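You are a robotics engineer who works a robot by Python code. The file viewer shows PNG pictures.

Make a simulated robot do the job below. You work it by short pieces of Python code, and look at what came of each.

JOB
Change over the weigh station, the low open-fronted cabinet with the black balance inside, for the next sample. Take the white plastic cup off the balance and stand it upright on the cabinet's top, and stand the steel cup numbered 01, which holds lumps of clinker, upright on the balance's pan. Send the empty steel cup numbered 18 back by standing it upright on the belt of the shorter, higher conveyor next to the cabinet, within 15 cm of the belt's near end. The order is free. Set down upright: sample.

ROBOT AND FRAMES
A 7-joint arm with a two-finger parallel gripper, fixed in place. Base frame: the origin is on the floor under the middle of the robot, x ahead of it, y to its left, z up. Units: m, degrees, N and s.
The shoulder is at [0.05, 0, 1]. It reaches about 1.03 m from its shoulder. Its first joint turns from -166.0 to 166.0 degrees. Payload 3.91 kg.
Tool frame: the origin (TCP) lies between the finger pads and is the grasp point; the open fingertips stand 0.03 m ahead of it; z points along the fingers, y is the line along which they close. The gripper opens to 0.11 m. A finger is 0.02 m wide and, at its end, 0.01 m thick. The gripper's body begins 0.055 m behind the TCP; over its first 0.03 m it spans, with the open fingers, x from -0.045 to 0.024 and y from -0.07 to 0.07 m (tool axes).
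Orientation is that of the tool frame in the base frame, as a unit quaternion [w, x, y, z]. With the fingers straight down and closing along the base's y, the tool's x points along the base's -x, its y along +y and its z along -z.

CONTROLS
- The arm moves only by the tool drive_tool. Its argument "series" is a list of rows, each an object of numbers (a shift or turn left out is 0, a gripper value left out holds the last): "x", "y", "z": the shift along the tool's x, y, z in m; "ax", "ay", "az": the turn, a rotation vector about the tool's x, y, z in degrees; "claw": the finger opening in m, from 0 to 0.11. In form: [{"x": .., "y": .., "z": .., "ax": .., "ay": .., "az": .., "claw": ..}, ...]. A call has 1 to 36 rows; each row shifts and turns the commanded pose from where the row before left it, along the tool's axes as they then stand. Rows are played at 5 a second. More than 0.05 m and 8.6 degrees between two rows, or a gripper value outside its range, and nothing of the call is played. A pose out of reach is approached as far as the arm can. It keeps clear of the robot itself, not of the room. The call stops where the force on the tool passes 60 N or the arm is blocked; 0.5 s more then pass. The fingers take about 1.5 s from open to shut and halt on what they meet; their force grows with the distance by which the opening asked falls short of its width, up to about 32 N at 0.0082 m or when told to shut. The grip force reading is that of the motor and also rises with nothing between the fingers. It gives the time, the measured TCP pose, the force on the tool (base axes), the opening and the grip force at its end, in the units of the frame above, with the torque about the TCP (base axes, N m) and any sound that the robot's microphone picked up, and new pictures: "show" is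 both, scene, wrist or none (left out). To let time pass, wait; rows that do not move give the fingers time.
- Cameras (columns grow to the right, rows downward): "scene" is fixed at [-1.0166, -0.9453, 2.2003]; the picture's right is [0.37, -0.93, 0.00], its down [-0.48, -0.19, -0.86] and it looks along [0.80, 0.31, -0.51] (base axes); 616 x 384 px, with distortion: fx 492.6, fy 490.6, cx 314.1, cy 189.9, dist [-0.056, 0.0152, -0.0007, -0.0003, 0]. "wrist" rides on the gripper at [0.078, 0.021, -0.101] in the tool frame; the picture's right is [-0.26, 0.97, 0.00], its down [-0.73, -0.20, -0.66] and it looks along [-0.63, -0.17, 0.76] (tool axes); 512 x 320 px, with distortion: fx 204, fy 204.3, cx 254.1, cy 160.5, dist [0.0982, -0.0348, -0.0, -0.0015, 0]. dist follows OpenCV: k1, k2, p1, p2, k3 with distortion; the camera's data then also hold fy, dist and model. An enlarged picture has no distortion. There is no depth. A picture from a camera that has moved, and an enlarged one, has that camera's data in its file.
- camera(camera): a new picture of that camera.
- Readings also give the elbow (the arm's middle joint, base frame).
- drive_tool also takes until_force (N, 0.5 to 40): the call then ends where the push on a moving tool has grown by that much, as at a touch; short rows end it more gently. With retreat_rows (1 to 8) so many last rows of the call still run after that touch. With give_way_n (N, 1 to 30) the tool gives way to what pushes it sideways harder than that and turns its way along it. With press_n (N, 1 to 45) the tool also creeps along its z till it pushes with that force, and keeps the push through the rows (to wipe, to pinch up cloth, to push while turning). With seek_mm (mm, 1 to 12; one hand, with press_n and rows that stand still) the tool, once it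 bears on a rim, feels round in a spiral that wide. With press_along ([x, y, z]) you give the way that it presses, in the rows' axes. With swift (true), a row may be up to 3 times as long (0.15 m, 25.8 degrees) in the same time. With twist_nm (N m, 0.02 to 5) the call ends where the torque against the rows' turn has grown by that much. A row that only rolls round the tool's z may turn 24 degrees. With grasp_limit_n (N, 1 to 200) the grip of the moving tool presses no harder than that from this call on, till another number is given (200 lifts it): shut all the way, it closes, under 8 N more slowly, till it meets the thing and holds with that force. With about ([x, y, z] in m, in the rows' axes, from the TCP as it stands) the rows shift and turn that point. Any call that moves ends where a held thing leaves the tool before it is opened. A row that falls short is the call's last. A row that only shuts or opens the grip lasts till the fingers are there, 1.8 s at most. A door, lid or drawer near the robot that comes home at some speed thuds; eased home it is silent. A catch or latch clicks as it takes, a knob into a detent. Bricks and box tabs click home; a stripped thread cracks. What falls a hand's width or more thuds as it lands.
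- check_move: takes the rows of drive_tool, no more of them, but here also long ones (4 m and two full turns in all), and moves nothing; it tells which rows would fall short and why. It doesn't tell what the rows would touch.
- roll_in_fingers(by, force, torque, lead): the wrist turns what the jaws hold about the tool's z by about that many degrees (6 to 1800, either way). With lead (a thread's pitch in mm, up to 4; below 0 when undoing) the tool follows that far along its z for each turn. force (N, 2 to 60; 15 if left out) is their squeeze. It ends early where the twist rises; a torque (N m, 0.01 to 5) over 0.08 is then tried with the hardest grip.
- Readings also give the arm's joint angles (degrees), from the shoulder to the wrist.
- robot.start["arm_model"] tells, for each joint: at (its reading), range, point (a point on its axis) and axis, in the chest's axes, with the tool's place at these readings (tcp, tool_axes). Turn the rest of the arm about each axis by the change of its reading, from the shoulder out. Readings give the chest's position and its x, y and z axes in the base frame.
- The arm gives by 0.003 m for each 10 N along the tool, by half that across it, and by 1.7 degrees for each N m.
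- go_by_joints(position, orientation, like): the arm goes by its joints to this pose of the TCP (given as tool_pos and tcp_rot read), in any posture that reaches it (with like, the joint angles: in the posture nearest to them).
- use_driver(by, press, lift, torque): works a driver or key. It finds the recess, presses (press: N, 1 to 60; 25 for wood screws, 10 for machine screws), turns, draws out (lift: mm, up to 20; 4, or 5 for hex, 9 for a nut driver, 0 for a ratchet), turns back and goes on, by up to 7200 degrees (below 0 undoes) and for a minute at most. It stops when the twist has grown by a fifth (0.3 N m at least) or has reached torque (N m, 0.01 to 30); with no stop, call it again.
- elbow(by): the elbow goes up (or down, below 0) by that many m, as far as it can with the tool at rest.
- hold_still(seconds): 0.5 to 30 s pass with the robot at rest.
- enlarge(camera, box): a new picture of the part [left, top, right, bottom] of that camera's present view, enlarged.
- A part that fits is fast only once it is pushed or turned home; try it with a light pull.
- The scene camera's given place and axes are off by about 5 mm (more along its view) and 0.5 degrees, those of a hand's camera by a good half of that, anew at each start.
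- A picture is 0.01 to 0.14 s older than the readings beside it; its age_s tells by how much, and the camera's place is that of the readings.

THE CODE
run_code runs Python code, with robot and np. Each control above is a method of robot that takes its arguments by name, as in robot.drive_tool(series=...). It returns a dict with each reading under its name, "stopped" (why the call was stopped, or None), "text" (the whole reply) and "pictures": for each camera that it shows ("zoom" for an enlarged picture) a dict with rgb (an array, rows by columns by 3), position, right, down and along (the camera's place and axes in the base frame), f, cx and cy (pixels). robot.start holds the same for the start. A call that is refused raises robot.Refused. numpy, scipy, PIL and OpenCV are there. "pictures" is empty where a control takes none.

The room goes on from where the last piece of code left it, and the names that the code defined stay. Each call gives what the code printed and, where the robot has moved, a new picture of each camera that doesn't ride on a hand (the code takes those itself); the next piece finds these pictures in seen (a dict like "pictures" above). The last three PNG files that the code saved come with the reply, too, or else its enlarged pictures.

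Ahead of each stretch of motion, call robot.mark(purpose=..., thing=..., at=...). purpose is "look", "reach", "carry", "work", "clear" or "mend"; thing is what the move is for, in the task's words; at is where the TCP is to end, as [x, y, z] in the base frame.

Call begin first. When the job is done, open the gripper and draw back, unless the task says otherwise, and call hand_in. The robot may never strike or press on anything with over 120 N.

Request:
begin()

```text
The code runs in /workdir/runs/start0.
clock: 0.0
tool_pos: [0.4365, -0.0946, 1.3027]
tcp_rot: [0.0, 0.0, 1.0, 0.0]
contact_force: [-0.9, -0.8, 0.6]
wrist_torque: [0.0, 0.01, 0.02]
opening: 0.1101
grip_force: 0.1
joint angles: [12.9, -4.7, -0.9, 88.0, -0.1, 96.6, -13.8]
elbow: [0.055, -0.0022, 1.423]
chest position: [0.0002, 0.0008, 1.0001]
chest axes: [[1.0, -0.0002, 0.0], [0.0002, 1.0, 0.0], [0.0, 0.0, 1.0]]
at 0 s; pictures: scene
```

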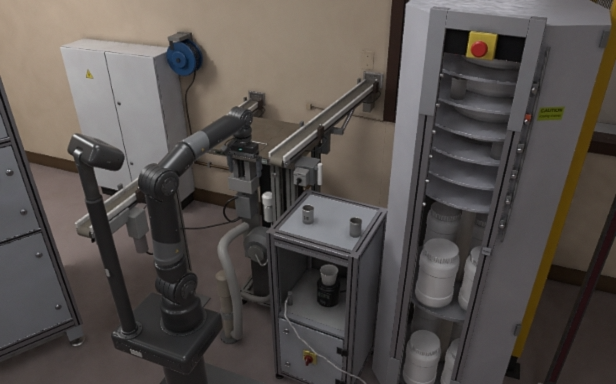

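```python
print(robot.start.keys())
print(robot.start['text'])
print(robot.start['arm_model'])
for k,v in robot.start['pictures'].items(): print(k,{a:b for a,b in v.items() if a!='rgb'})
from PIL import Image
r=robot.enlarge(camera='scene',box=[260,180,400,330])
print(r['text'])
z=r['pictures']['zoom']; print({a:b for a,b in z.items() if a!='rgb'}, z['rgb'].shape)
Image.fromarray(z['rgb']).save('a.png')
r=robot.camera(camera='wrist')
z=r['pictures']['wrist']; print({a:b for a,b in z.items() if a!='rgb'}, z['rgb'].shape)
Image.fromarray(z['rgb']).save('b.png')
```

```text
dict_keys(['stopped', 'text', 'clock', 'tool_pos', 'tcp_rot', 'contact_force', 'wrist_torque', 'opening', 'grip_force', 'joint angles', 'elbow', 'chest position', 'chest axes', 'pictures', 'arm_model'])
clock: 0.0
tool_pos: [0.4365, -0.0946, 1.3027]
tcp_rot: [0.0, 0.0, 1.0, 0.0]
contact_force: [-0.9, -0.8, 0.6]
wrist_torque: [0.0, 0.01, 0.02]
opening: 0.1101
grip_force: 0.1
joint angles: [12.9, -4.7, -0.9, 88.0, -0.1, 96.6, -13.8]
elbow: [0.055, -0.0022, 1.423]
chest position: [0.0002, 0.0008, 1.0001]
chest axes: [[1.0, -0.0002, 0.0], [0.0002, 1.0, 0.0], [0.0, 0.0, 1.0]]
{'at': [12.92, -4.65, -0.88, 88.02, -0.07, 96.63, -13.79], 'range': [[-164.0, 164.0], [-84.0, 118.0], [-147.0, 147.0], [2.0, 147.0], [-164.0, 164.0], [-115.0, 115.0], [-172.0, 172.0]], 'point': [[0.05, 0.0, -0.1798], [0.05, 0.0, 0.0002], [0.04, 0.0023, 0.1258], [0.0551, -0.0018, 0.4221], [0.1741, -0.0311, 0.4762], [0.4365, -0.0956, 0.5076], [0.4365, -0.0956, 0.4376]], 'axis': [[0.0, 0.0, -1.0], [0.2235, 0.9747, 0.0], [-0.0791, 0.0181, 0.9967], [0.2385, 0.9711, 0.0013], [0.9646, -0.237, 0.1156], [0.2386, 0.9711, 0.0], [0.0001, 0.0, -1.0]], 'slides': [False, False, False, False, False, False, False], 'tcp': [0.4365, -0.0956, 0.3026], 'tool_axes':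 [[-1.0, 0.0002, -0.0001], [0.0002, 1.0, 0.0], [0.0001, 0.0, -1.0]]}
scene {'position': array([-1.0166, -0.9453,  2.2003]), 'right': array([ 0.3665, -0.9304,  0.    ]), 'down': array([-0.479 , -0.1887, -0.8573]), 'along': array([ 0.7976,  0.3142, -0.5149]), 'f': 492.6, 'cx': 314.1, 'cy': 189.9, 'fy': 490.6, 'dist': array([-0.056 ,  0.0152, -0.0007, -0.0003,  0.    ]), 'model': 'radial', 'age_s': 0.109}
wrist {'position': array([ 0.359 , -0.0753,  1.4027]), 'right': array([2.587e-01, 9.660e-01, 8.000e-04]), 'down': array([ 0.7297, -0.1961,  0.6551]), 'along': array([ 0.633 , -0.169 , -0.7555]), 'f': 204.0, 'cx': 254.1, 'cy': 160.5, 'fy': 204.3, 'dist': array([ 0.0982, -0.0348, -0.    , -0.0015,  0.    ]), 'model': 'radial', 'age_s': 0.02}
2.54 times; it has an f, cx and cy of its own
{'position': array([-1.0166, -0.9453,  2.2003]), 'right': array([ 0.3665, -0.9304,  0.    ]), 'down': array([-0.479 , -0.1887, -0.8573]), 'along': array([ 0.7976,  0.3142, -0.5149]), 'f': 1250.9, 'cx': 267.1, 'cy': 25.2, 'age_s': 0.109} (385, 616, 3)
{'position': array([ 0.359 , -0.0753,  1.4027]), 'right': array([2.587e-01, 9.660e-01, 8.000e-04]), 'down': array([ 0.7297, -0.1961,  0.6551]), 'along': array([ 0.633 , -0.169 , -0.7555]), 'f': 204.0, 'cx': 254.1, 'cy': 160.5, 'fy': 204.3, 'dist': array([ 0.0982, -0.0348, -0.    , -0.0015,  0.    ]), 'model': 'radial', 'age_s': 0.02} (320, 512, 3)
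at 0 s; pictures: a.png, b.png
```

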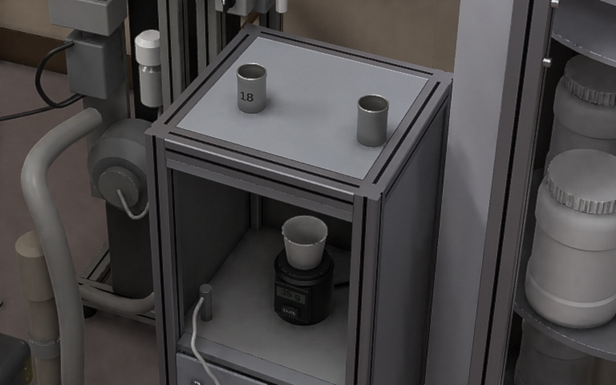

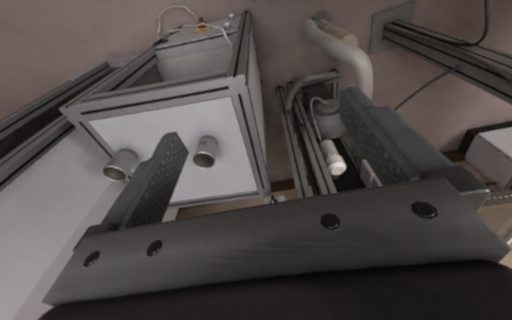

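```python
import cv2
S0=robot.start['pictures']['scene']; W0=robot.start['pictures']['wrist']
def zoom(cam,box,name,up=2):
    z=robot.enlarge(camera=cam,box=box)['pictures']['zoom']
    im=Image.fromarray(z['rgb']); im=im.resize((im.width*up,im.height*up),Image.BICUBIC); im.save(name)
    z=dict(z); z['f']*=up; z['cx']=(z['cx']+.5)*up-.5; z['cy']=(z['cy']+.5)*up-.5; z['rgb']=np.array(im)
    print(name,z['f'],z['cx'],z['cy'],z['rgb'].shape)
    return z
Z1=zoom('scene',[265,185,393,265],'a.png')
Z2=zoom('scene',[270,245,372,315],'b.png')
Z3=zoom('scene',[250,60,400,200],'c.png')
```

```text
a.png 4709.8 473.1 47.1 (770, 1232, 3)
b.png 5355.6 541.1 -601.7 (770, 1232, 3)
c.png 2685.6 556.3 715.1 (770, 1232, 3)
at 0 s; pictures: a.png, b.png, c.png
```

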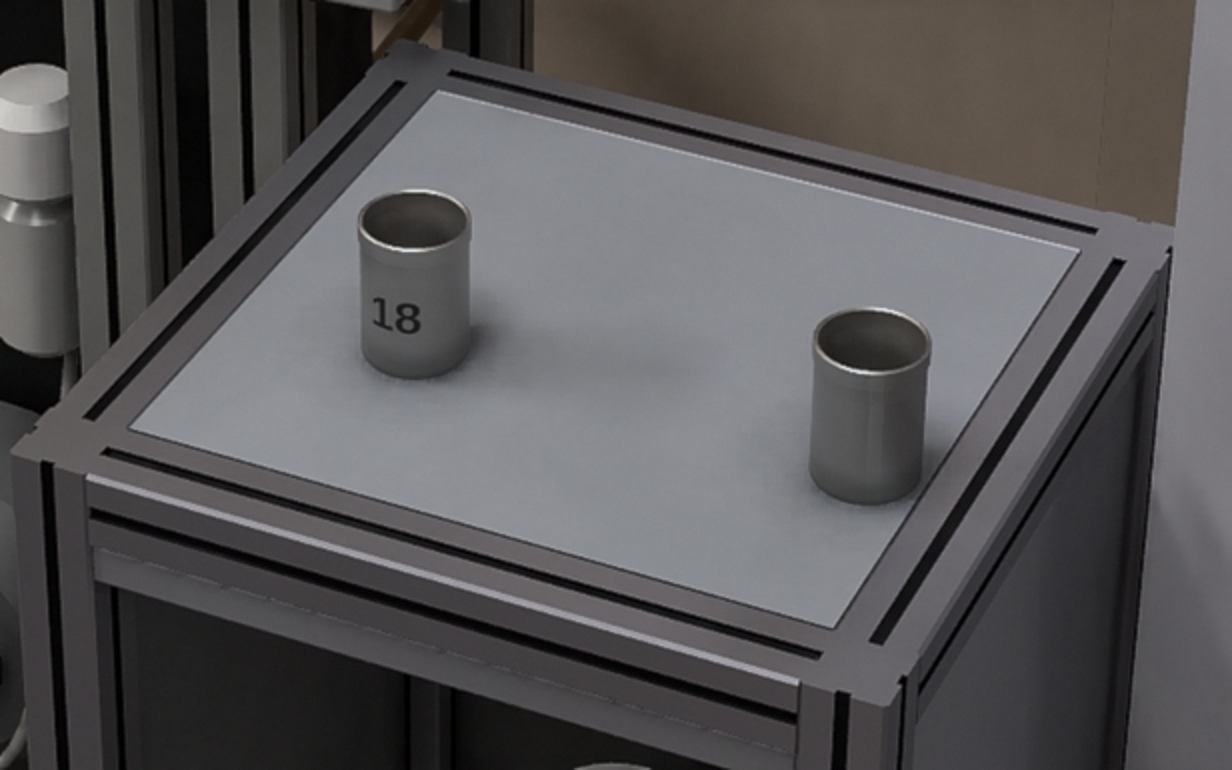

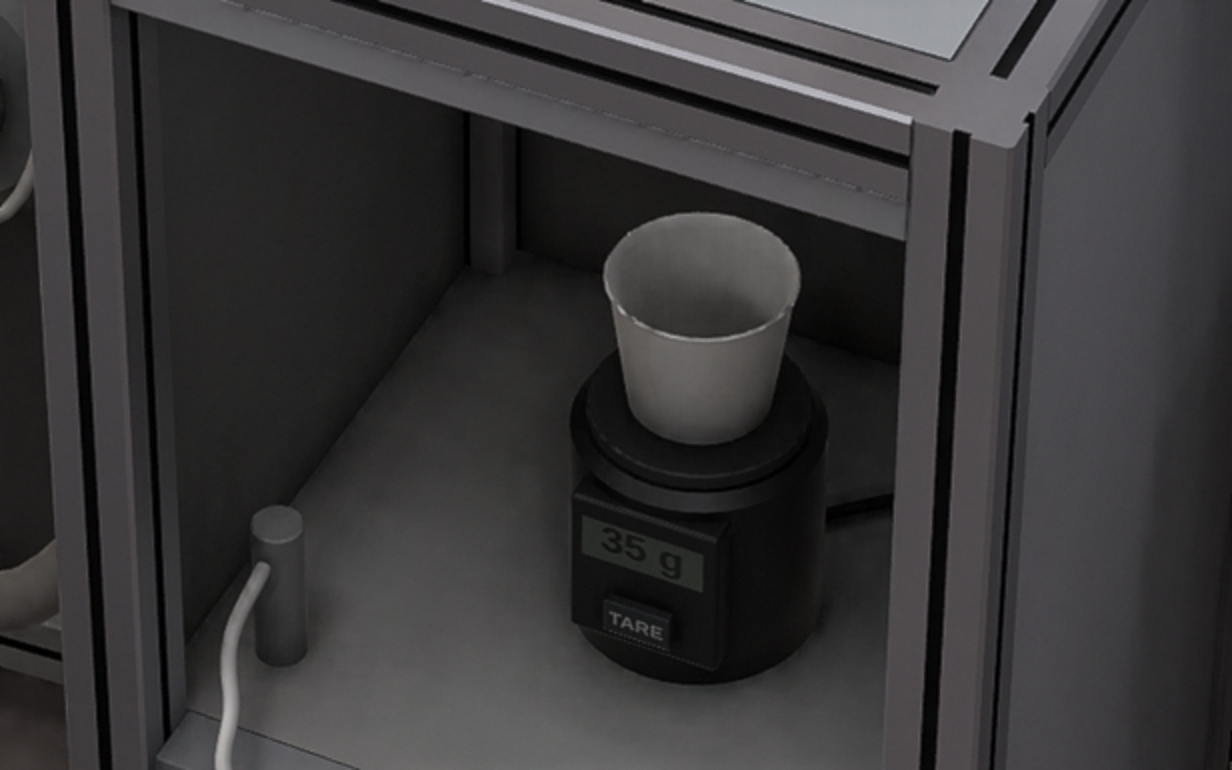

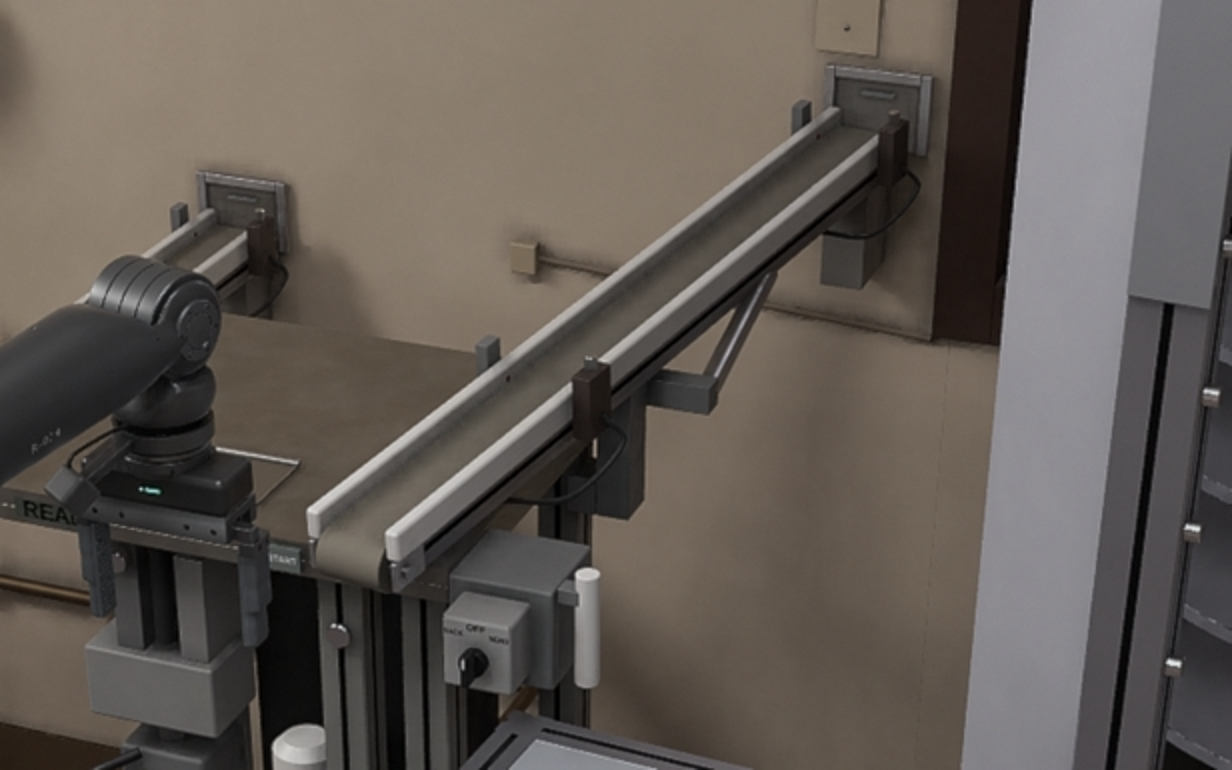

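```python
V1=zoom('wrist',[50,60,290,220],'a.png')
V2=zoom('wrist',[130,0,290,100],'b.png')
V3=zoom('wrist',[240,60,512,230],'c.png')
```

```text
a.png 832.0 830.3 400.3 (640, 1024, 3)
b.png 1347.0 789.5 1017.3 (640, 1024, 3)
c.png 782.6 79.1 377.1 (640, 1024, 3)
at 0 s; pictures: a.png, b.png, c.png
```

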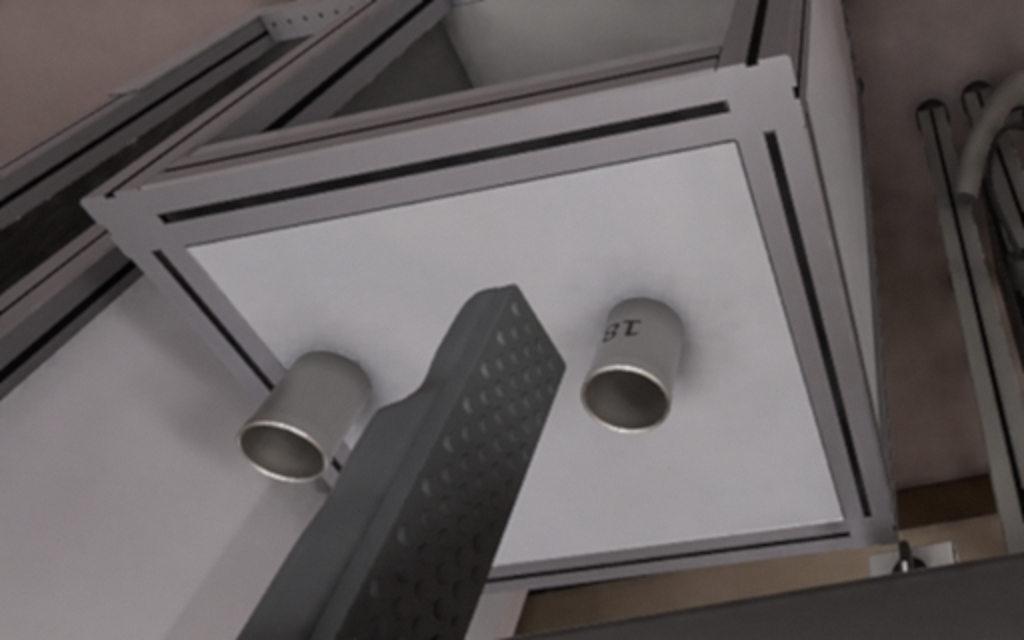

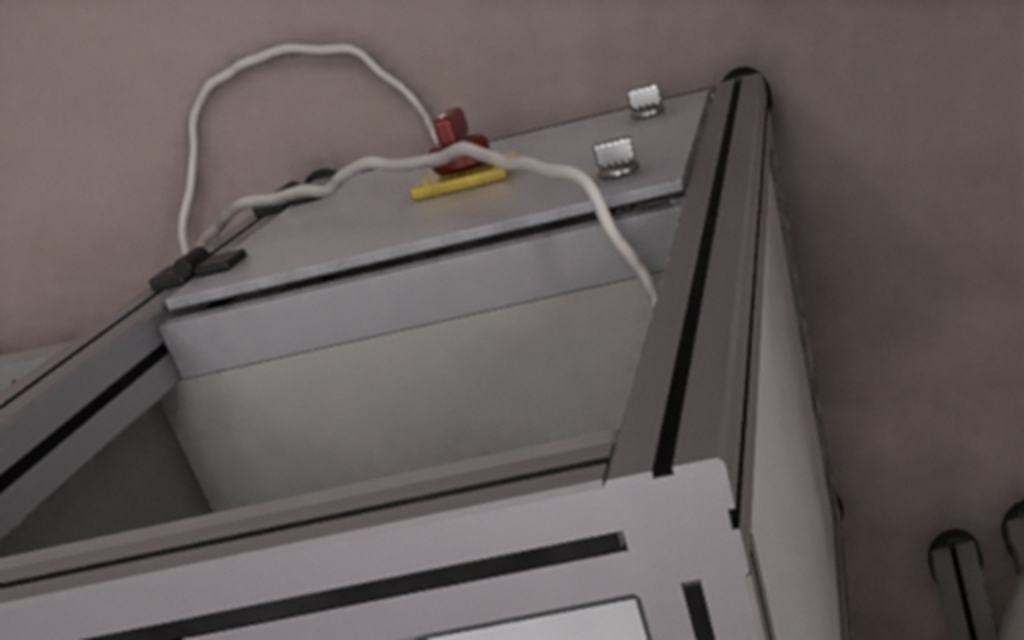

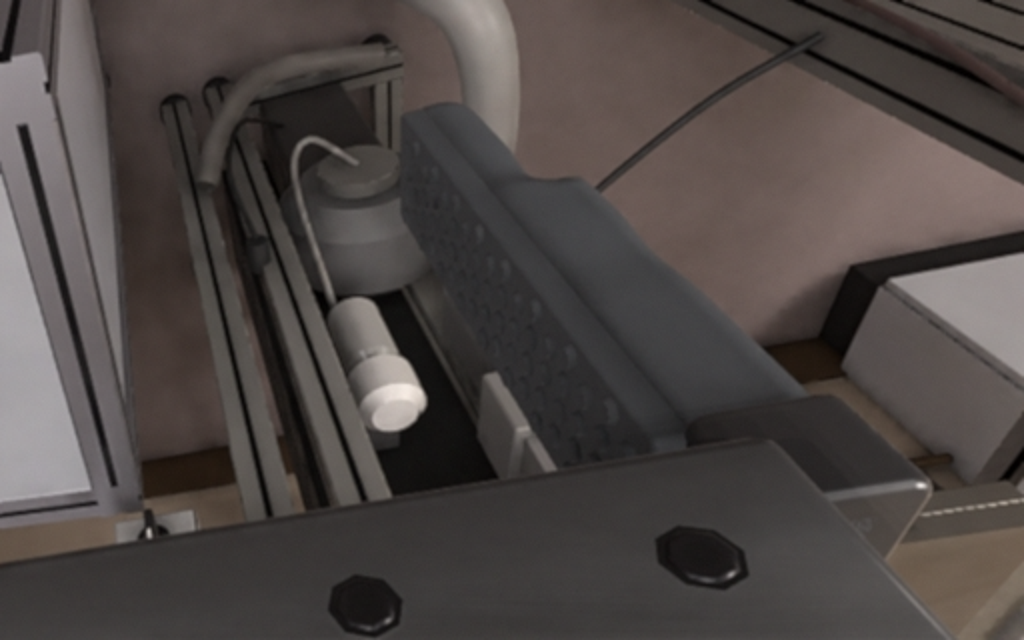

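```python
def ray(P,u,v):
    if 'dist' in P and P.get('dist') is not None:
        K=np.array([[P['f'],0,P['cx']],[0,P.get('fy',P['f']),P['cy']],[0,0,1]])
        x,y=cv2.undistortPoints(np.array([[[u,v]]],float),K,np.array(P['dist']))[0,0]
    else:
        x=(u-P['cx'])/P['f']; y=(v-P['cy'])/P['f']
    d=P['along']+x*P['right']+y*P['down']; return np.array(P['position']),d/np.linalg.norm(d)
def tri(*obs):
    A=np.zeros((3,3));b=np.zeros(3);rs=[ray(*o) for o in obs]
    for o,d in rs:
        M=np.eye(3)-np.outer(d,d);A+=M;b+=M@o
    p=np.linalg.solve(A,b)
    return p.round(4),[round(float(np.linalg.norm(np.cross(p-o,d))),4) for o,d in rs]
def onp(P,u,v,val,ax=2):
    o,d=ray(P,u,v); return (o+d*(val-o[ax])/d[ax]).round(4)
def proj(P,p):
    q=np.array(p)-P['position']; c=np.array([q@P['right'],q@P['down'],q@P['along']])
    if 'dist' in P:
        K=np.array([[P['f'],0,P['cx']],[0,P.get('fy',P['f']),P['cy']],[0,0,1]])
        return cv2.projectPoints(c[None],np.zeros(3),np.zeros(3),K,np.array(P['dist']))[0][0,0]
    return np.array([P['cx']+P['f']*c[0]/c[2],P['cy']+P['f']*c[1]/c[2]])
print('FL',tri((Z1,130,429),(V1,737,141)))
print('FR',tri((Z1,835,627),(V1,187,247)))
print('BL',tri((Z1,440,91),(V1,845,521)))
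print('18',tri((Z1,415,220),(V1,626,398)))
print('01',tri((Z1,872,340),(V1,283,451)))
print('slot FL',tri((Z1,104,451),(V1,728,106)))
print('slot FR',tri((Z1,822,655),(V1,161,219)))
print('shelf L', tri((Z2,190,711),(V2,662,272)))
print('knob', tri((Z3,470,664),(V1,908,565)))
print('white', tri((Z1,33,82),(V3,394,414)))
```

```text
FL (array([ 0.5287, -0.1724,  0.9677]), [0.0012, 0.0012])
FR (array([ 0.5061, -0.5098,  0.9689]), [0.0007, 0.0007])
BL (array([ 0.8471, -0.1936,  0.9683]), [0.0006, 0.0006])
18 (array([ 0.6297, -0.2688,  1.0408]), [0.0004, 0.0004])
01 (array([ 0.6156, -0.4885,  1.0398]), [0.0004, 0.0004])
slot FL (array([ 0.5083, -0.1699,  0.969 ]), [0.0018, 0.0018])
slot FR (array([ 0.4867, -0.5105,  0.9687]), [0.0009, 0.0009])
shelf L (array([ 0.5148, -0.188 ,  0.5169]), [0.0098, 0.0098])
knob (array([ 0.8163, -0.1426,  1.0483]), [0.0021, 0.0021])
white (array([0.9367, 0.0823, 0.8603]), [0.0, 0.0])
at 0 s; pictures: none, as the robot has not moved
```

```python
zt=0.9685
for n,p in dict(oFL=(12,452),oFR=(893,706),oBL=(400,40),oBR=(1172,228),pFL=(130,429),pFR=(835,627),pBR=(1080,250),pBL=(440,91),postL=(88,474),postR=(800,680)).items(): print(n,onp(Z1,*p,zt))
for n,p in dict(oFL=(790,56),oFR=(82,203),oBL=(897,541),pFL=(737,141),pFR=(187,247),pBL=(845,521)).items(): print('w',n,onp(V1,*p,zt))
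Z4=zoom('scene',[262,280,390,384],'a.png')
Z5=zoom('scene',[262,130,342,190],'b.png')
Image.fromarray(S0['rgb']).resize((1848,1152),Image.BICUBIC).save('c.png')
```

```text
oFL [ 0.4913 -0.1311  0.9685]
oFR [ 0.4644 -0.5478  0.9685]
oBL [ 0.8844 -0.1564  0.9685]
oBR [ 0.8577 -0.5656  0.9685]
pFL [ 0.5264 -0.1724  0.9685]
pFR [ 0.5057 -0.5096  0.9685]
pBR [ 0.8232 -0.5297  0.9685]
pBL [ 0.8458 -0.1939  0.9685]
postL [ 0.4888 -0.1696  0.9685]
postR [ 0.4665 -0.5069  0.9685]
w oFL [ 0.4937 -0.1322  0.9685]
w oFR [ 0.4673 -0.5475  0.9685]
w oBL [ 0.8824 -0.1593  0.9685]
w pFL [ 0.5294 -0.1731  0.9685]
w pFR [ 0.5068 -0.511   0.9685]
w pBL [ 0.8478 -0.1939  0.9685]
a.png 3566.0 528.9 -655.9 (770, 1232, 3)
b.png 6293.0 771.1 769.1 (770, 1232, 3)
at 0 s; pictures: a.png, b.png, c.png
```

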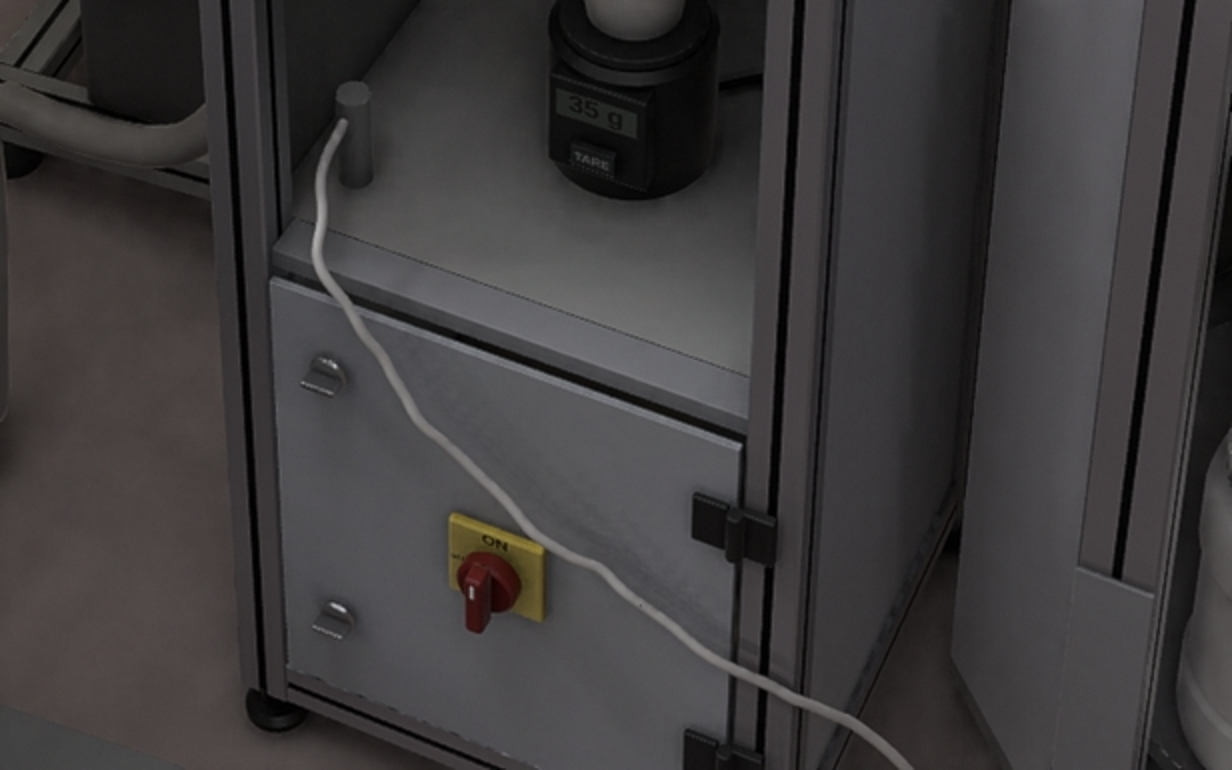

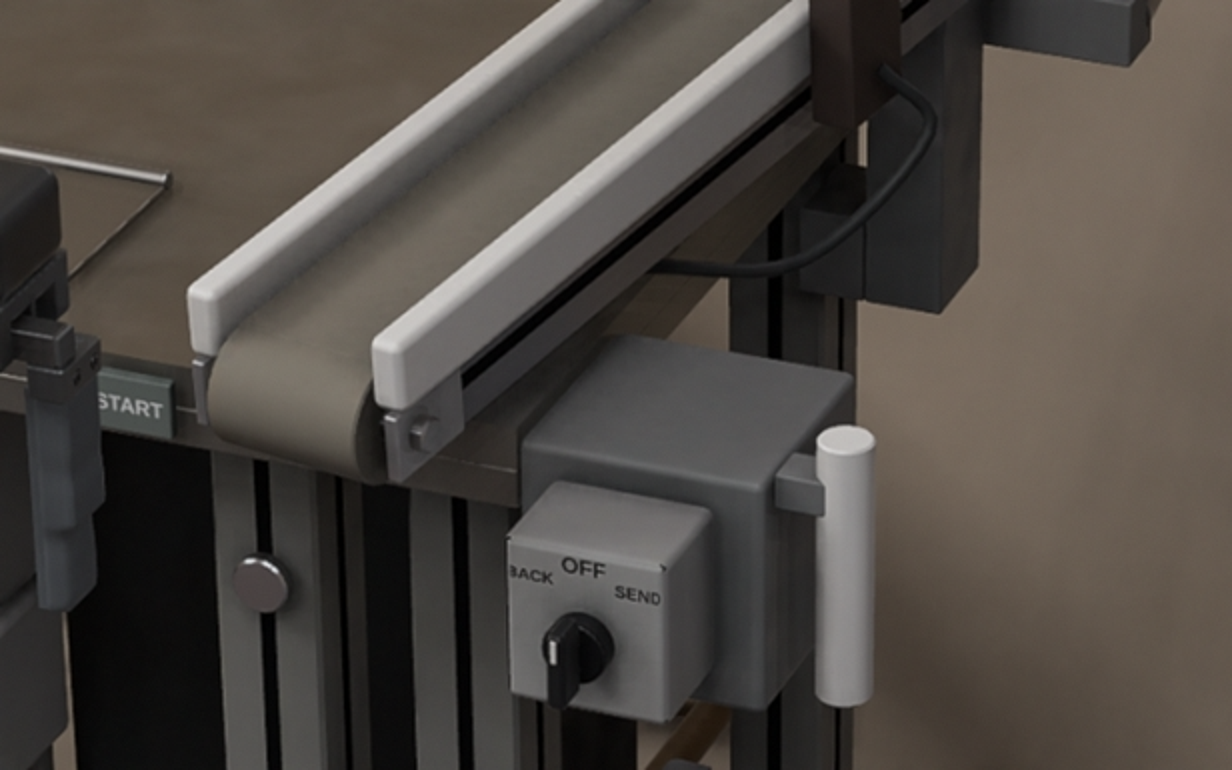

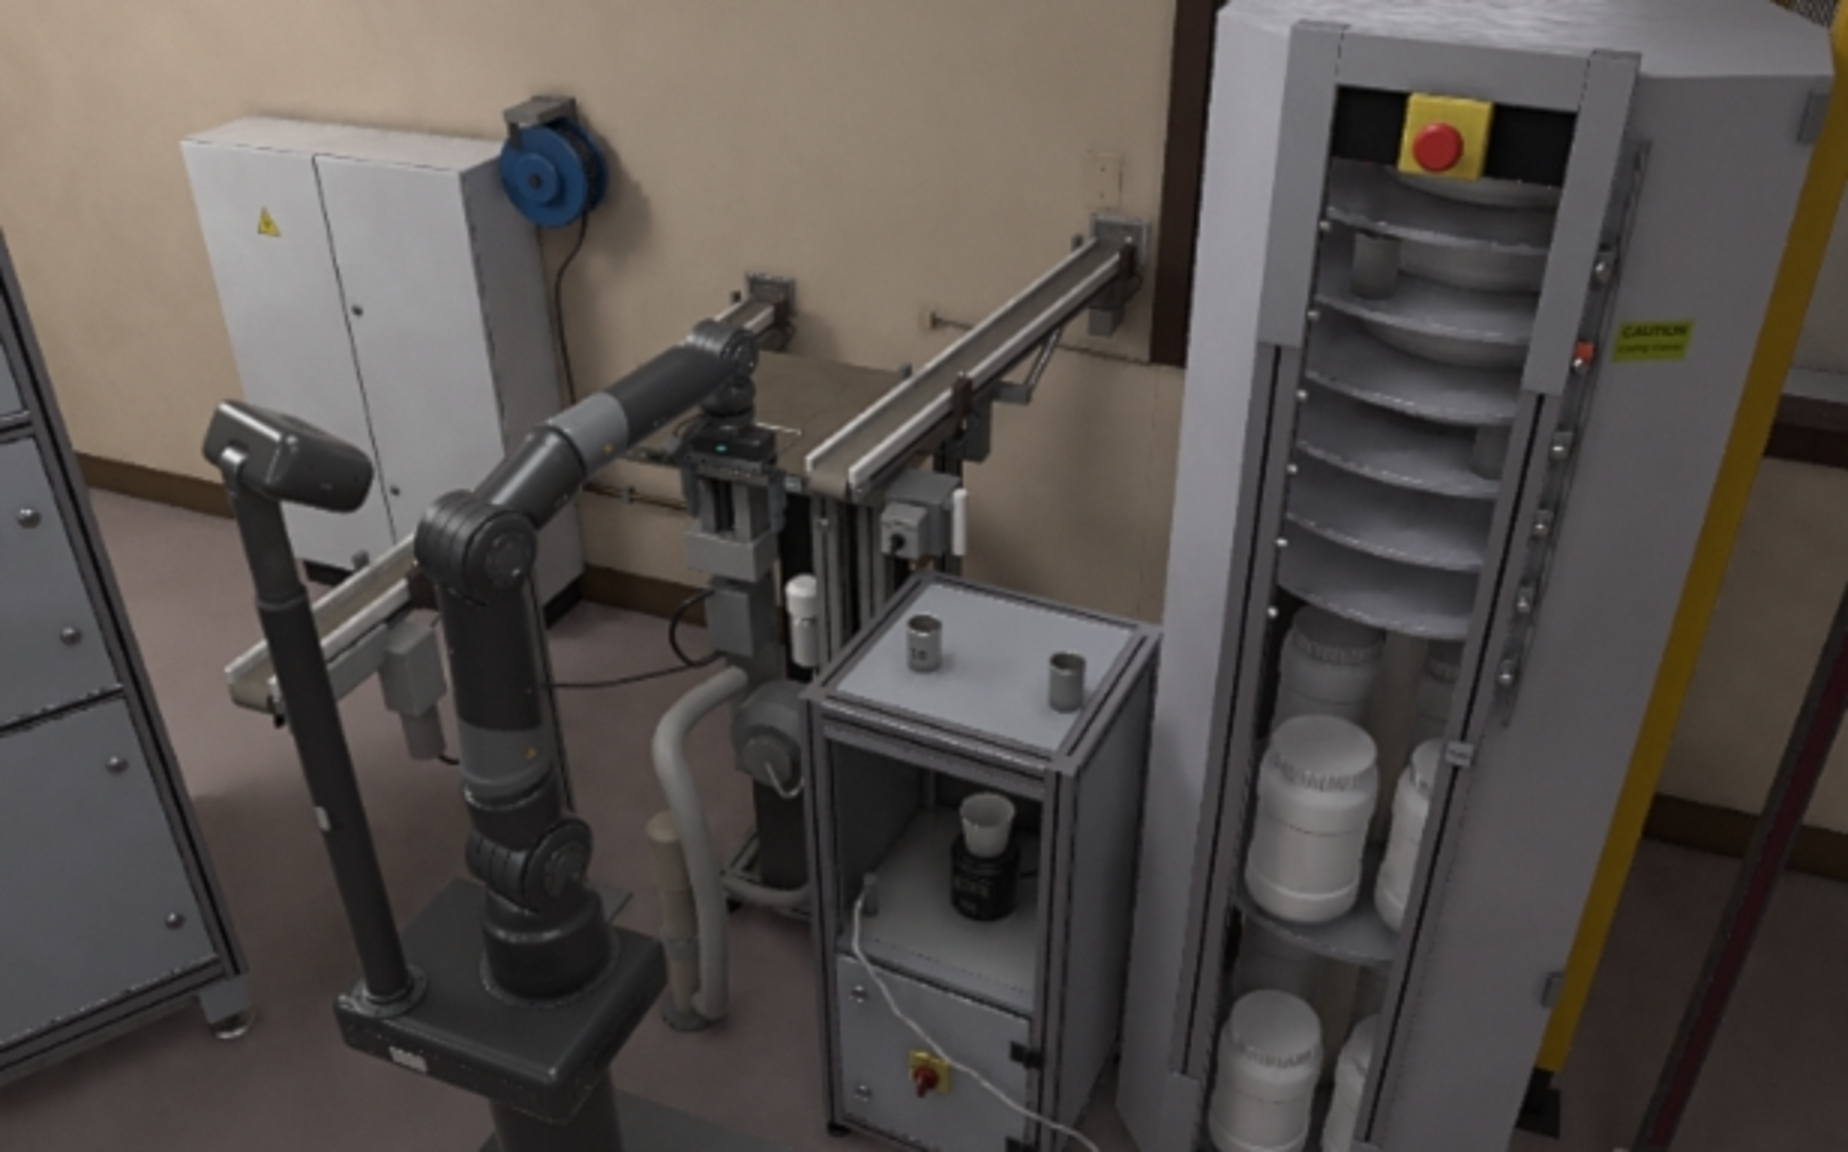

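```python
O=np.array([0.479,-0.3396,0]);th=np.radians(-3.7);U=np.array([np.cos(th),np.sin(th),0]);Vv=np.array([-np.sin(th),np.cos(th),0]);Zz=np.array([0,0,1.])
def cab(p): p=np.array(p)-O; return np.array([p@U,p@Vv,p[2]]).round(4)
def uncab(a,b,c): return O+a*U+b*Vv+c*Zz
def onplane(P,u,v,p0,n):
    o,d=ray(P,u,v); return o+d*((p0-o)@n)/(d@n)
for n,(P,u,v) in dict(lintelL=(Z1,94,581),lintelL2=(Z1,93,548),lintelR=(Z2,906,240),lintelR2=(Z2,908,200),sillL=(Z4,273,248),sillR=(Z4,749,419),door=(Z4,273,280),foot=(Z4,247,690)).items():
    print(n,cab(onplane(P,u,v,O,U)))
for n,(P,u,v) in dict(sillR=(V2,161,325),sillL=(V2,680,208)).items():
    print('w',n,cab(onplane(P,u,v,O,U)))
print(tri((Z4,273,279),(V2,683,190)),tri((Z4,742,446),(V2,167,302)))
for zs in (0.50,0.51,0.52):
    print(zs,'back corner',cab(onp(Z2,470,268,zs)),'sill inner',cab(onp(Z2,190,711,zs)),'post',cab(onp(Z2,281,650,zs)),'balance bottom front',cab(onp(Z2,697,684,zs)))
```

```text
lintelL [0.     0.1708 0.9084]
lintelL2 [0.     0.1704 0.9269]
lintelR [ 0.     -0.1666  0.9095]
lintelR2 [-0.     -0.1667  0.9285]
sillL [0.     0.1668 0.5031]
sillR [-0.     -0.1669  0.5013]
door [-0.      0.1681  0.4738]
foot [-0.      0.2073  0.048 ]
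w sillR [ 0.     -0.1525  0.5258]
w sillL [-0.      0.1669  0.5368]
(array([ 0.4895, -0.1739,  0.4765]), [0.0016, 0.0016]) (array([ 0.4646, -0.5032,  0.4798]), [0.0004, 0.0004])
0.5 back corner [0.3515 0.1866 0.5   ] sill inner [0.0324 0.1681 0.5   ] post [0.0825 0.1494 0.5   ] balance bottom front [ 0.142  -0.0261  0.5   ]
0.51 back corner [0.3409 0.1814 0.51  ] sill inner [0.0237 0.1631 0.51  ] post [0.0734 0.1444 0.51  ] balance bottom front [ 0.1326 -0.0301  0.51  ]
0.52 back corner [0.3303 0.1761 0.52  ] sill inner [0.0149 0.1579 0.52  ] post [0.0644 0.1394 0.52  ] balance bottom front [ 0.1232 -0.034   0.52  ]
at 0 s; pictures: none, as the robot has not moved
```

```python
def circ(P,im,c,r,col=(255,0,0)):
    pts=np.array([proj(P,np.array(c)+r*np.array([np.cos(a),np.sin(a),0])) for a in np.linspace(0,2*np.pi,60)])
    for p in pts: cv2.circle(im,tuple(int(round(x)) for x in p),1,col,-1)
from scipy.optimize import least_squares
def fitc(P,pts,z):
    q=np.array([onp(P,u,v,z)[:2] for u,v in pts])
    f=lambda x: np.linalg.norm(q-x[:2],axis=1)-x[2]
    s=least_squares(f,[*q.mean(0),0.03]); return np.array([s.x[0],s.x[1],z]),s.x[2]
c,r=fitc(Z2,[(583,635),(620,665),(660,680),(697,684),(740,679),(780,664),(812,635)],0.502);print('bal bottom',c,cab(c),r)
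for z in (0.60,0.62,0.64):
    c,r=fitc(Z2,[(586,402),(600,441),(640,468),(697,478),(760,466),(797,438),(811,402)],z);print('pan',c,cab(c),r)
for z in (0.68,0.70,0.72):
    c,r=fitc(Z2,[(603,275),(630,232),(702,212),(772,231),(801,277),(770,322),(702,339),(633,319)],z);print('rim',c,cab(c),r)
im=np.clip(Z2['rgb'].astype(float)/255,0,1)**0.55*255
Image.fromarray(im.astype(np.uint8)[150:720,480:920]).resize((880,1140),Image.BICUBIC).save('a.png')
```

```text
bal bottom [ 0.67143416 -0.35514743  0.502     ] [ 0.193  -0.0031  0.502 ] 0.05805561908677717
pan [ 0.68600989 -0.34877486  0.6       ] [0.2072 0.0042 0.6   ] 0.04983279397140734
pan [ 0.66471555 -0.35621663  0.62      ] [ 0.1864 -0.0046  0.62  ] 0.049174121789095616
pan [ 0.64346678 -0.36367465  0.64      ] [ 0.1657 -0.0134  0.64  ] 0.04858872060901884
rim [ 0.67810804 -0.3527992   0.68      ] [ 1.995e-01 -3.000e-04  6.800e-01] 0.04233057164357994
rim [ 0.65579482 -0.36056286  0.7       ] [ 0.1778 -0.0095  0.7   ] 0.041769584723811023
rim [ 0.63350595 -0.36839461  0.72      ] [ 0.156  -0.0188  0.72  ] 0.041208882925562455
at 0 s; pictures: a.png
```

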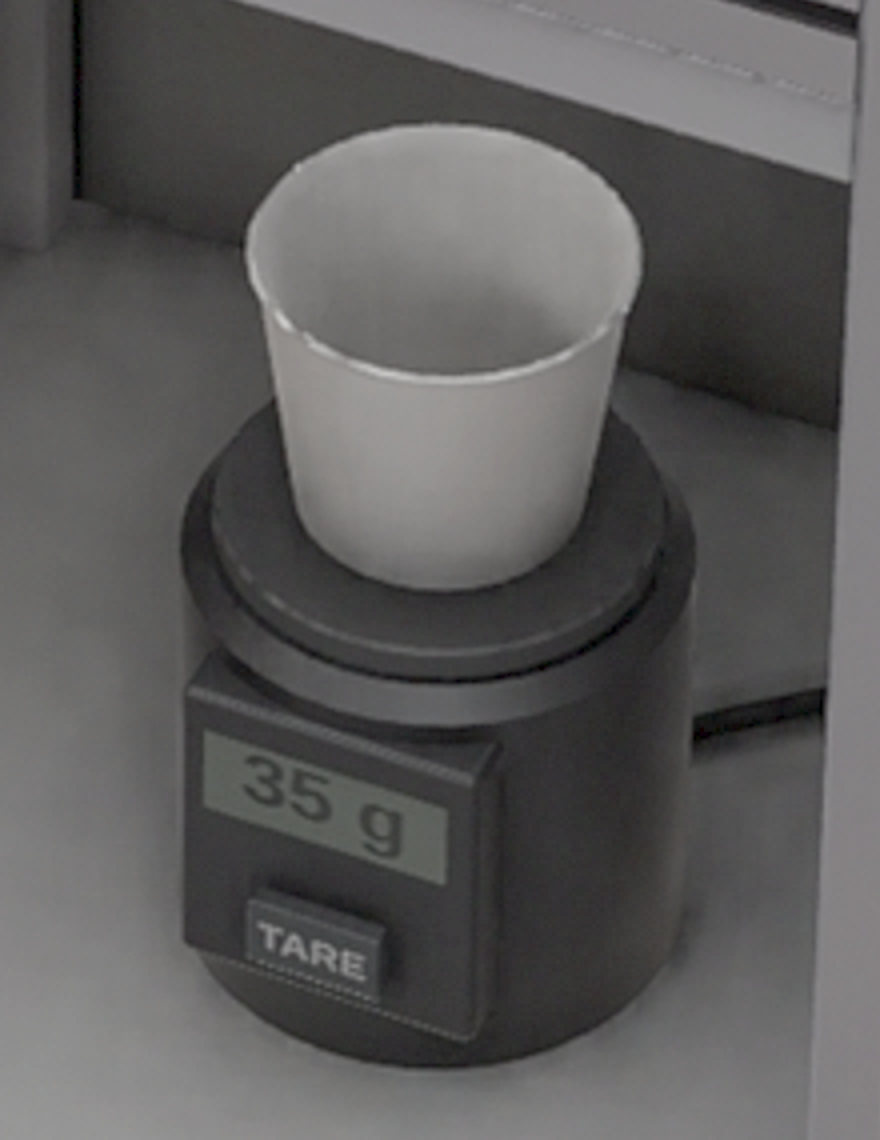

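```python
from scipy.spatial.transform import Rotation as Rot, Slerp
AM=robot.start['arm_model']; q0=np.array(AM['at']); PT=np.array(AM['point'])+np.array([0.0002,0.0008,1.0001]); AX=np.array(AM['axis']); AX/=np.linalg.norm(AX,axis=1)[:,None]
RNG=np.array(AM['range']); TCP0=np.array(AM['tcp'])+np.array([0.0002,0.0008,1.0001]); R0=np.array(AM['tool_axes']).T
def fk(q,full=False):
    R=np.eye(3);t=np.zeros(3);pts=[];axs=[]
    for i in range(7):
        p=R@PT[i]+t;a=R@AX[i];pts.append(p);axs.append(a)
        Ri=Rot.from_rotvec(a*np.radians(q[i]-q0[i])).as_matrix()
        R=Ri@R;t=Ri@(t-p)+p
    if full: return R@TCP0+t,R@R0,np.array(pts),np.array(axs)
    return R@TCP0+t,R@R0
def ik(p,R,qs,w=1e-3):
    qs=np.clip(np.array(qs,float),RNG[:,0]+.1,RNG[:,1]-.1)
    def f(q):
        a,b=fk(q);return np.r_[(a-p)*10,Rot.from_matrix(b@R.T).as_rotvec()*3,w*np.radians(q-qs)]
    s=least_squares(f,qs,bounds=(RNG[:,0],RNG[:,1]));return s.x,np.linalg.norm(s.fun[:6])
def side(az,tilt,up=True):
    a=np.radians(az);t=np.radians(tilt)
    z=np.array([np.cos(a)*np.cos(t),np.sin(a)*np.cos(t),-np.sin(t)]);x=np.array([np.cos(a)*np.sin(t),np.sin(a)*np.sin(t),np.cos(t)])
    if not up:x=-x
    return np.c_[x,np.cross(z,x),z]
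def quat(R): x=Rot.from_matrix(R).as_quat();return [float(x[3]),float(x[0]),float(x[1]),float(x[2])]
def Rq(q): return Rot.from_quat([q[1],q[2],q[3],q[0]]).as_matrix()
np.set_printoptions(precision=3,suppress=True,linewidth=160)
pb=np.array([0.671,-0.355,0.66])
for az in(-4,-15):
  for tilt in (0,10,20):
    for s in ([38,50,0,80,40,-60,150],[38,50,0,80,-40,-60,-150],[38,50,0,80,140,60,0],[38,50,0,80,-140,60,0]):
        q,e=ik(pb,side(az,tilt),s)
        if e<1e-3:
            _,_,pts,_=fk(q,True);print(az,tilt,q.round(0),'elb',cab(pts[3]),'j5',cab(pts[4]),'wr',cab(pts[5]))
r=robot.check_move(series=[dict(x=-0.19,y=-0.17,z=0.2)]);print(r)
```

```text
-4 0 [ 58.  82.  23.  90. -51. -67. 172.] elb [-0.191 -0.021  1.02 ] j5 [-0.118 -0.036  0.908] wr [-0.012 -0.002  0.66 ]
-4 0 [  38.   79.   -2.   90.  -35.  -81. -172.] elb [-0.103  0.075  1.044] j5 [-0.052  0.036  0.926] wr [-0.012 -0.002  0.66 ]
-4 0 [ 44.  79.   5.  90. 141.  78.   3.] elb [-0.126  0.045  1.043] j5 [-0.069  0.013  0.926] wr [-0.012 -0.002  0.66 ]
-4 0 [  -4.  104.  -57.   90. -164.   90.   58.] elb [-0.046  0.334  0.879] j5 [-0.01   0.23   0.802] wr [-0.012 -0.002  0.66 ]
-4 10 [ 58.  78.  23.  93. -47. -57. 172.] elb [-0.191 -0.017  1.054] j5 [-0.117 -0.033  0.944] wr [-0.009 -0.002  0.696]
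-4 10 [  36.   74.   -4.   93.  -35.  -72. -170.] elb [-0.102  0.086  1.077] j5 [-0.05   0.044  0.961] wr [-0.009 -0.002  0.696]
-4 10 [ 42.  74.   4.  93. 141.  68.   5.] elb [-0.123  0.056  1.077] j5 [-0.066  0.021  0.961] wr [-0.009 -0.002  0.696]
-4 10 [ -11.  112.  -70.   93. -164.   83.   74.] elb [-0.069  0.373  0.829] j5 [-0.026  0.258  0.776] wr [-0.009 -0.002  0.696]
-4 20 [ 57.  74.  23.  95. -44. -46. 172.] elb [-0.191 -0.011  1.084] j5 [-0.113 -0.028  0.976] wr [-0.    -0.002  0.73 ]
-4 20 [  34.   70.   -6.   95.  -37.  -61. -166.] elb [-0.099  0.102  1.105] j5 [-0.045  0.055  0.992] wr [-0.    -0.002  0.73 ]
-4 20 [ 40.  70.   2.  95. 140.  57.   8.] elb [-0.121  0.069  1.107] j5 [-0.062  0.031  0.993] wr [-0.    -0.002  0.73 ]
-4 20 [  91.  117.   78.   95. -164.   18. -131.] elb [-0.391 -0.057  0.805] j5 [-0.262 -0.063  0.768] wr [-0.    -0.002  0.73 ]
-15 0 [ 47.  79.  14.  93. -30. -76. 172.] elb [-0.139  0.029  1.04 ] j5 [-0.078  0.013  0.922] wr [-0.008  0.037  0.66 ]
-15 0 [  31.   78.   -6.   93.  -17.  -83. -172.] elb [-0.078  0.118  1.048] j5 [-0.032  0.08   0.928] wr [-0.008  0.037  0.66 ]
-15 0 [ 42.  78.   8.  93. 154.  79.  -3.] elb [-0.117  0.056  1.046] j5 [-0.062  0.034  0.927] wr [-0.008  0.037  0.66 ]
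-15 0 [  -3.   95.  -47.   93. -164.   84.   47.] elb [-0.034  0.33   0.934] j5 [0.001 0.238 0.843] wr [-0.008  0.037  0.66 ]
-15 10 [ 47.  75.  14.  97. -27. -66. 172.] elb [-0.142  0.033  1.073] j5 [-0.079  0.016  0.957] wr [-0.005  0.037  0.696]
-15 10 [  31.   74.   -5.   97.  -19.  -72. -172.] elb [-0.084  0.118  1.081] j5 [-0.035  0.079  0.963] wr [-0.005  0.037  0.696]
-15 10 [ 40.  74.   5.  97. 156.  69.  -1.] elb [-0.114  0.069  1.081] j5 [-0.058  0.043  0.962] wr [-0.005  0.037  0.696]
-15 10 [ -13.  105.  -62.   97. -164.   74.   67.] elb [-0.056  0.393  0.874] j5 [-0.014  0.284  0.809] wr [-0.005  0.037  0.696]
-15 20 [ 47.  71.  14.  98. -25. -54. 172.] elb [-0.145  0.039  1.103] j5 [-0.078  0.02   0.989] wr [0.004 0.035 0.73 ]
-15 20 [  31.   69.   -6.   98.  -21.  -60. -170.] elb [-0.088  0.125  1.111] j5 [-0.035  0.084  0.995] wr [0.004 0.035 0.73 ]
-15 20 [ 38.  69.   3.  98. 157.  57.   2.] elb [-0.112  0.085  1.112] j5 [-0.053  0.054  0.995] wr [0.004 0.035 0.73 ]
{'stopped': None, 'text': 'every row is in reach', 'every row is in reach': '', 'pictures': {}}
at 0 s; pictures: scene
```

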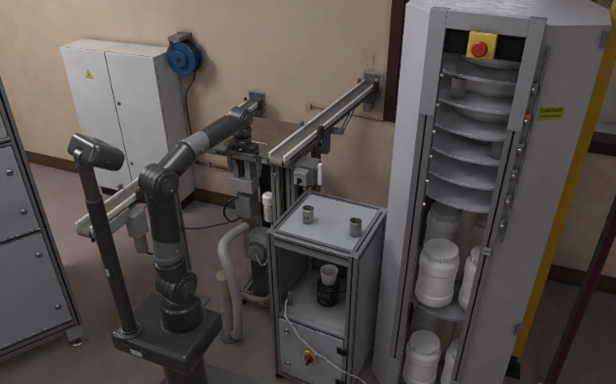

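```python
Z6=zoom('scene',[130,95,290,205],'a.png')
im=Z6['rgb'].copy(); im=(np.clip(im/255.,0,1)**0.7*255).astype(np.uint8)
_,_,pts,axs=fk(q0,True)
for p in list(pts[3:])+[TCP0]:
    u,v=proj(Z6,p); cv2.circle(im,(int(u),int(v)),4,(255,0,0),-1); print(p,u,v,'mm/px',1000*((p-Z6['position'])@Z6['along'])/Z6['f'])
Image.fromarray(im).save('a.png')
V4=zoom('wrist',[0,40,200,260],'b.png')
# tall cabinet's foot
for n,(u,v) in dict(c1=(952,660),c2=(1003,765)).items(): print(n,cab(onp(Z4,u,v,0.0)),cab(onp(Z4,u,v,0.05)))
```

```text
a.png 3403.8 1341.3 664.1 (770, 1232, 3)
[ 0.055 -0.001  1.422] 276.2207866822887 610.2362075321755 mm/px 0.4560462394970327
[ 0.174 -0.03   1.476] 464.31526294158164 405.3148565439961 mm/px 0.4730426111992479
[ 0.437 -0.095  1.508] 847.4895501035971 162.30346303630938 mm/px 0.5238259944767611
[ 0.437 -0.095  1.438] 857.2740470137156 284.5390706586904 mm/px 0.5344150420118691
[ 0.437 -0.095  1.303] 875.0894657753444 507.1032512577801 mm/px 0.5548367765438627
b.png 612.6 740.1 349.7 (640, 1024, 3)
c1 [ 0.278 -0.233  0.   ] [ 0.239 -0.244  0.05 ]
c2 [ 0.208 -0.297  0.   ] [ 0.17  -0.306  0.05 ]
at 0 s; pictures: a.png, b.png
```

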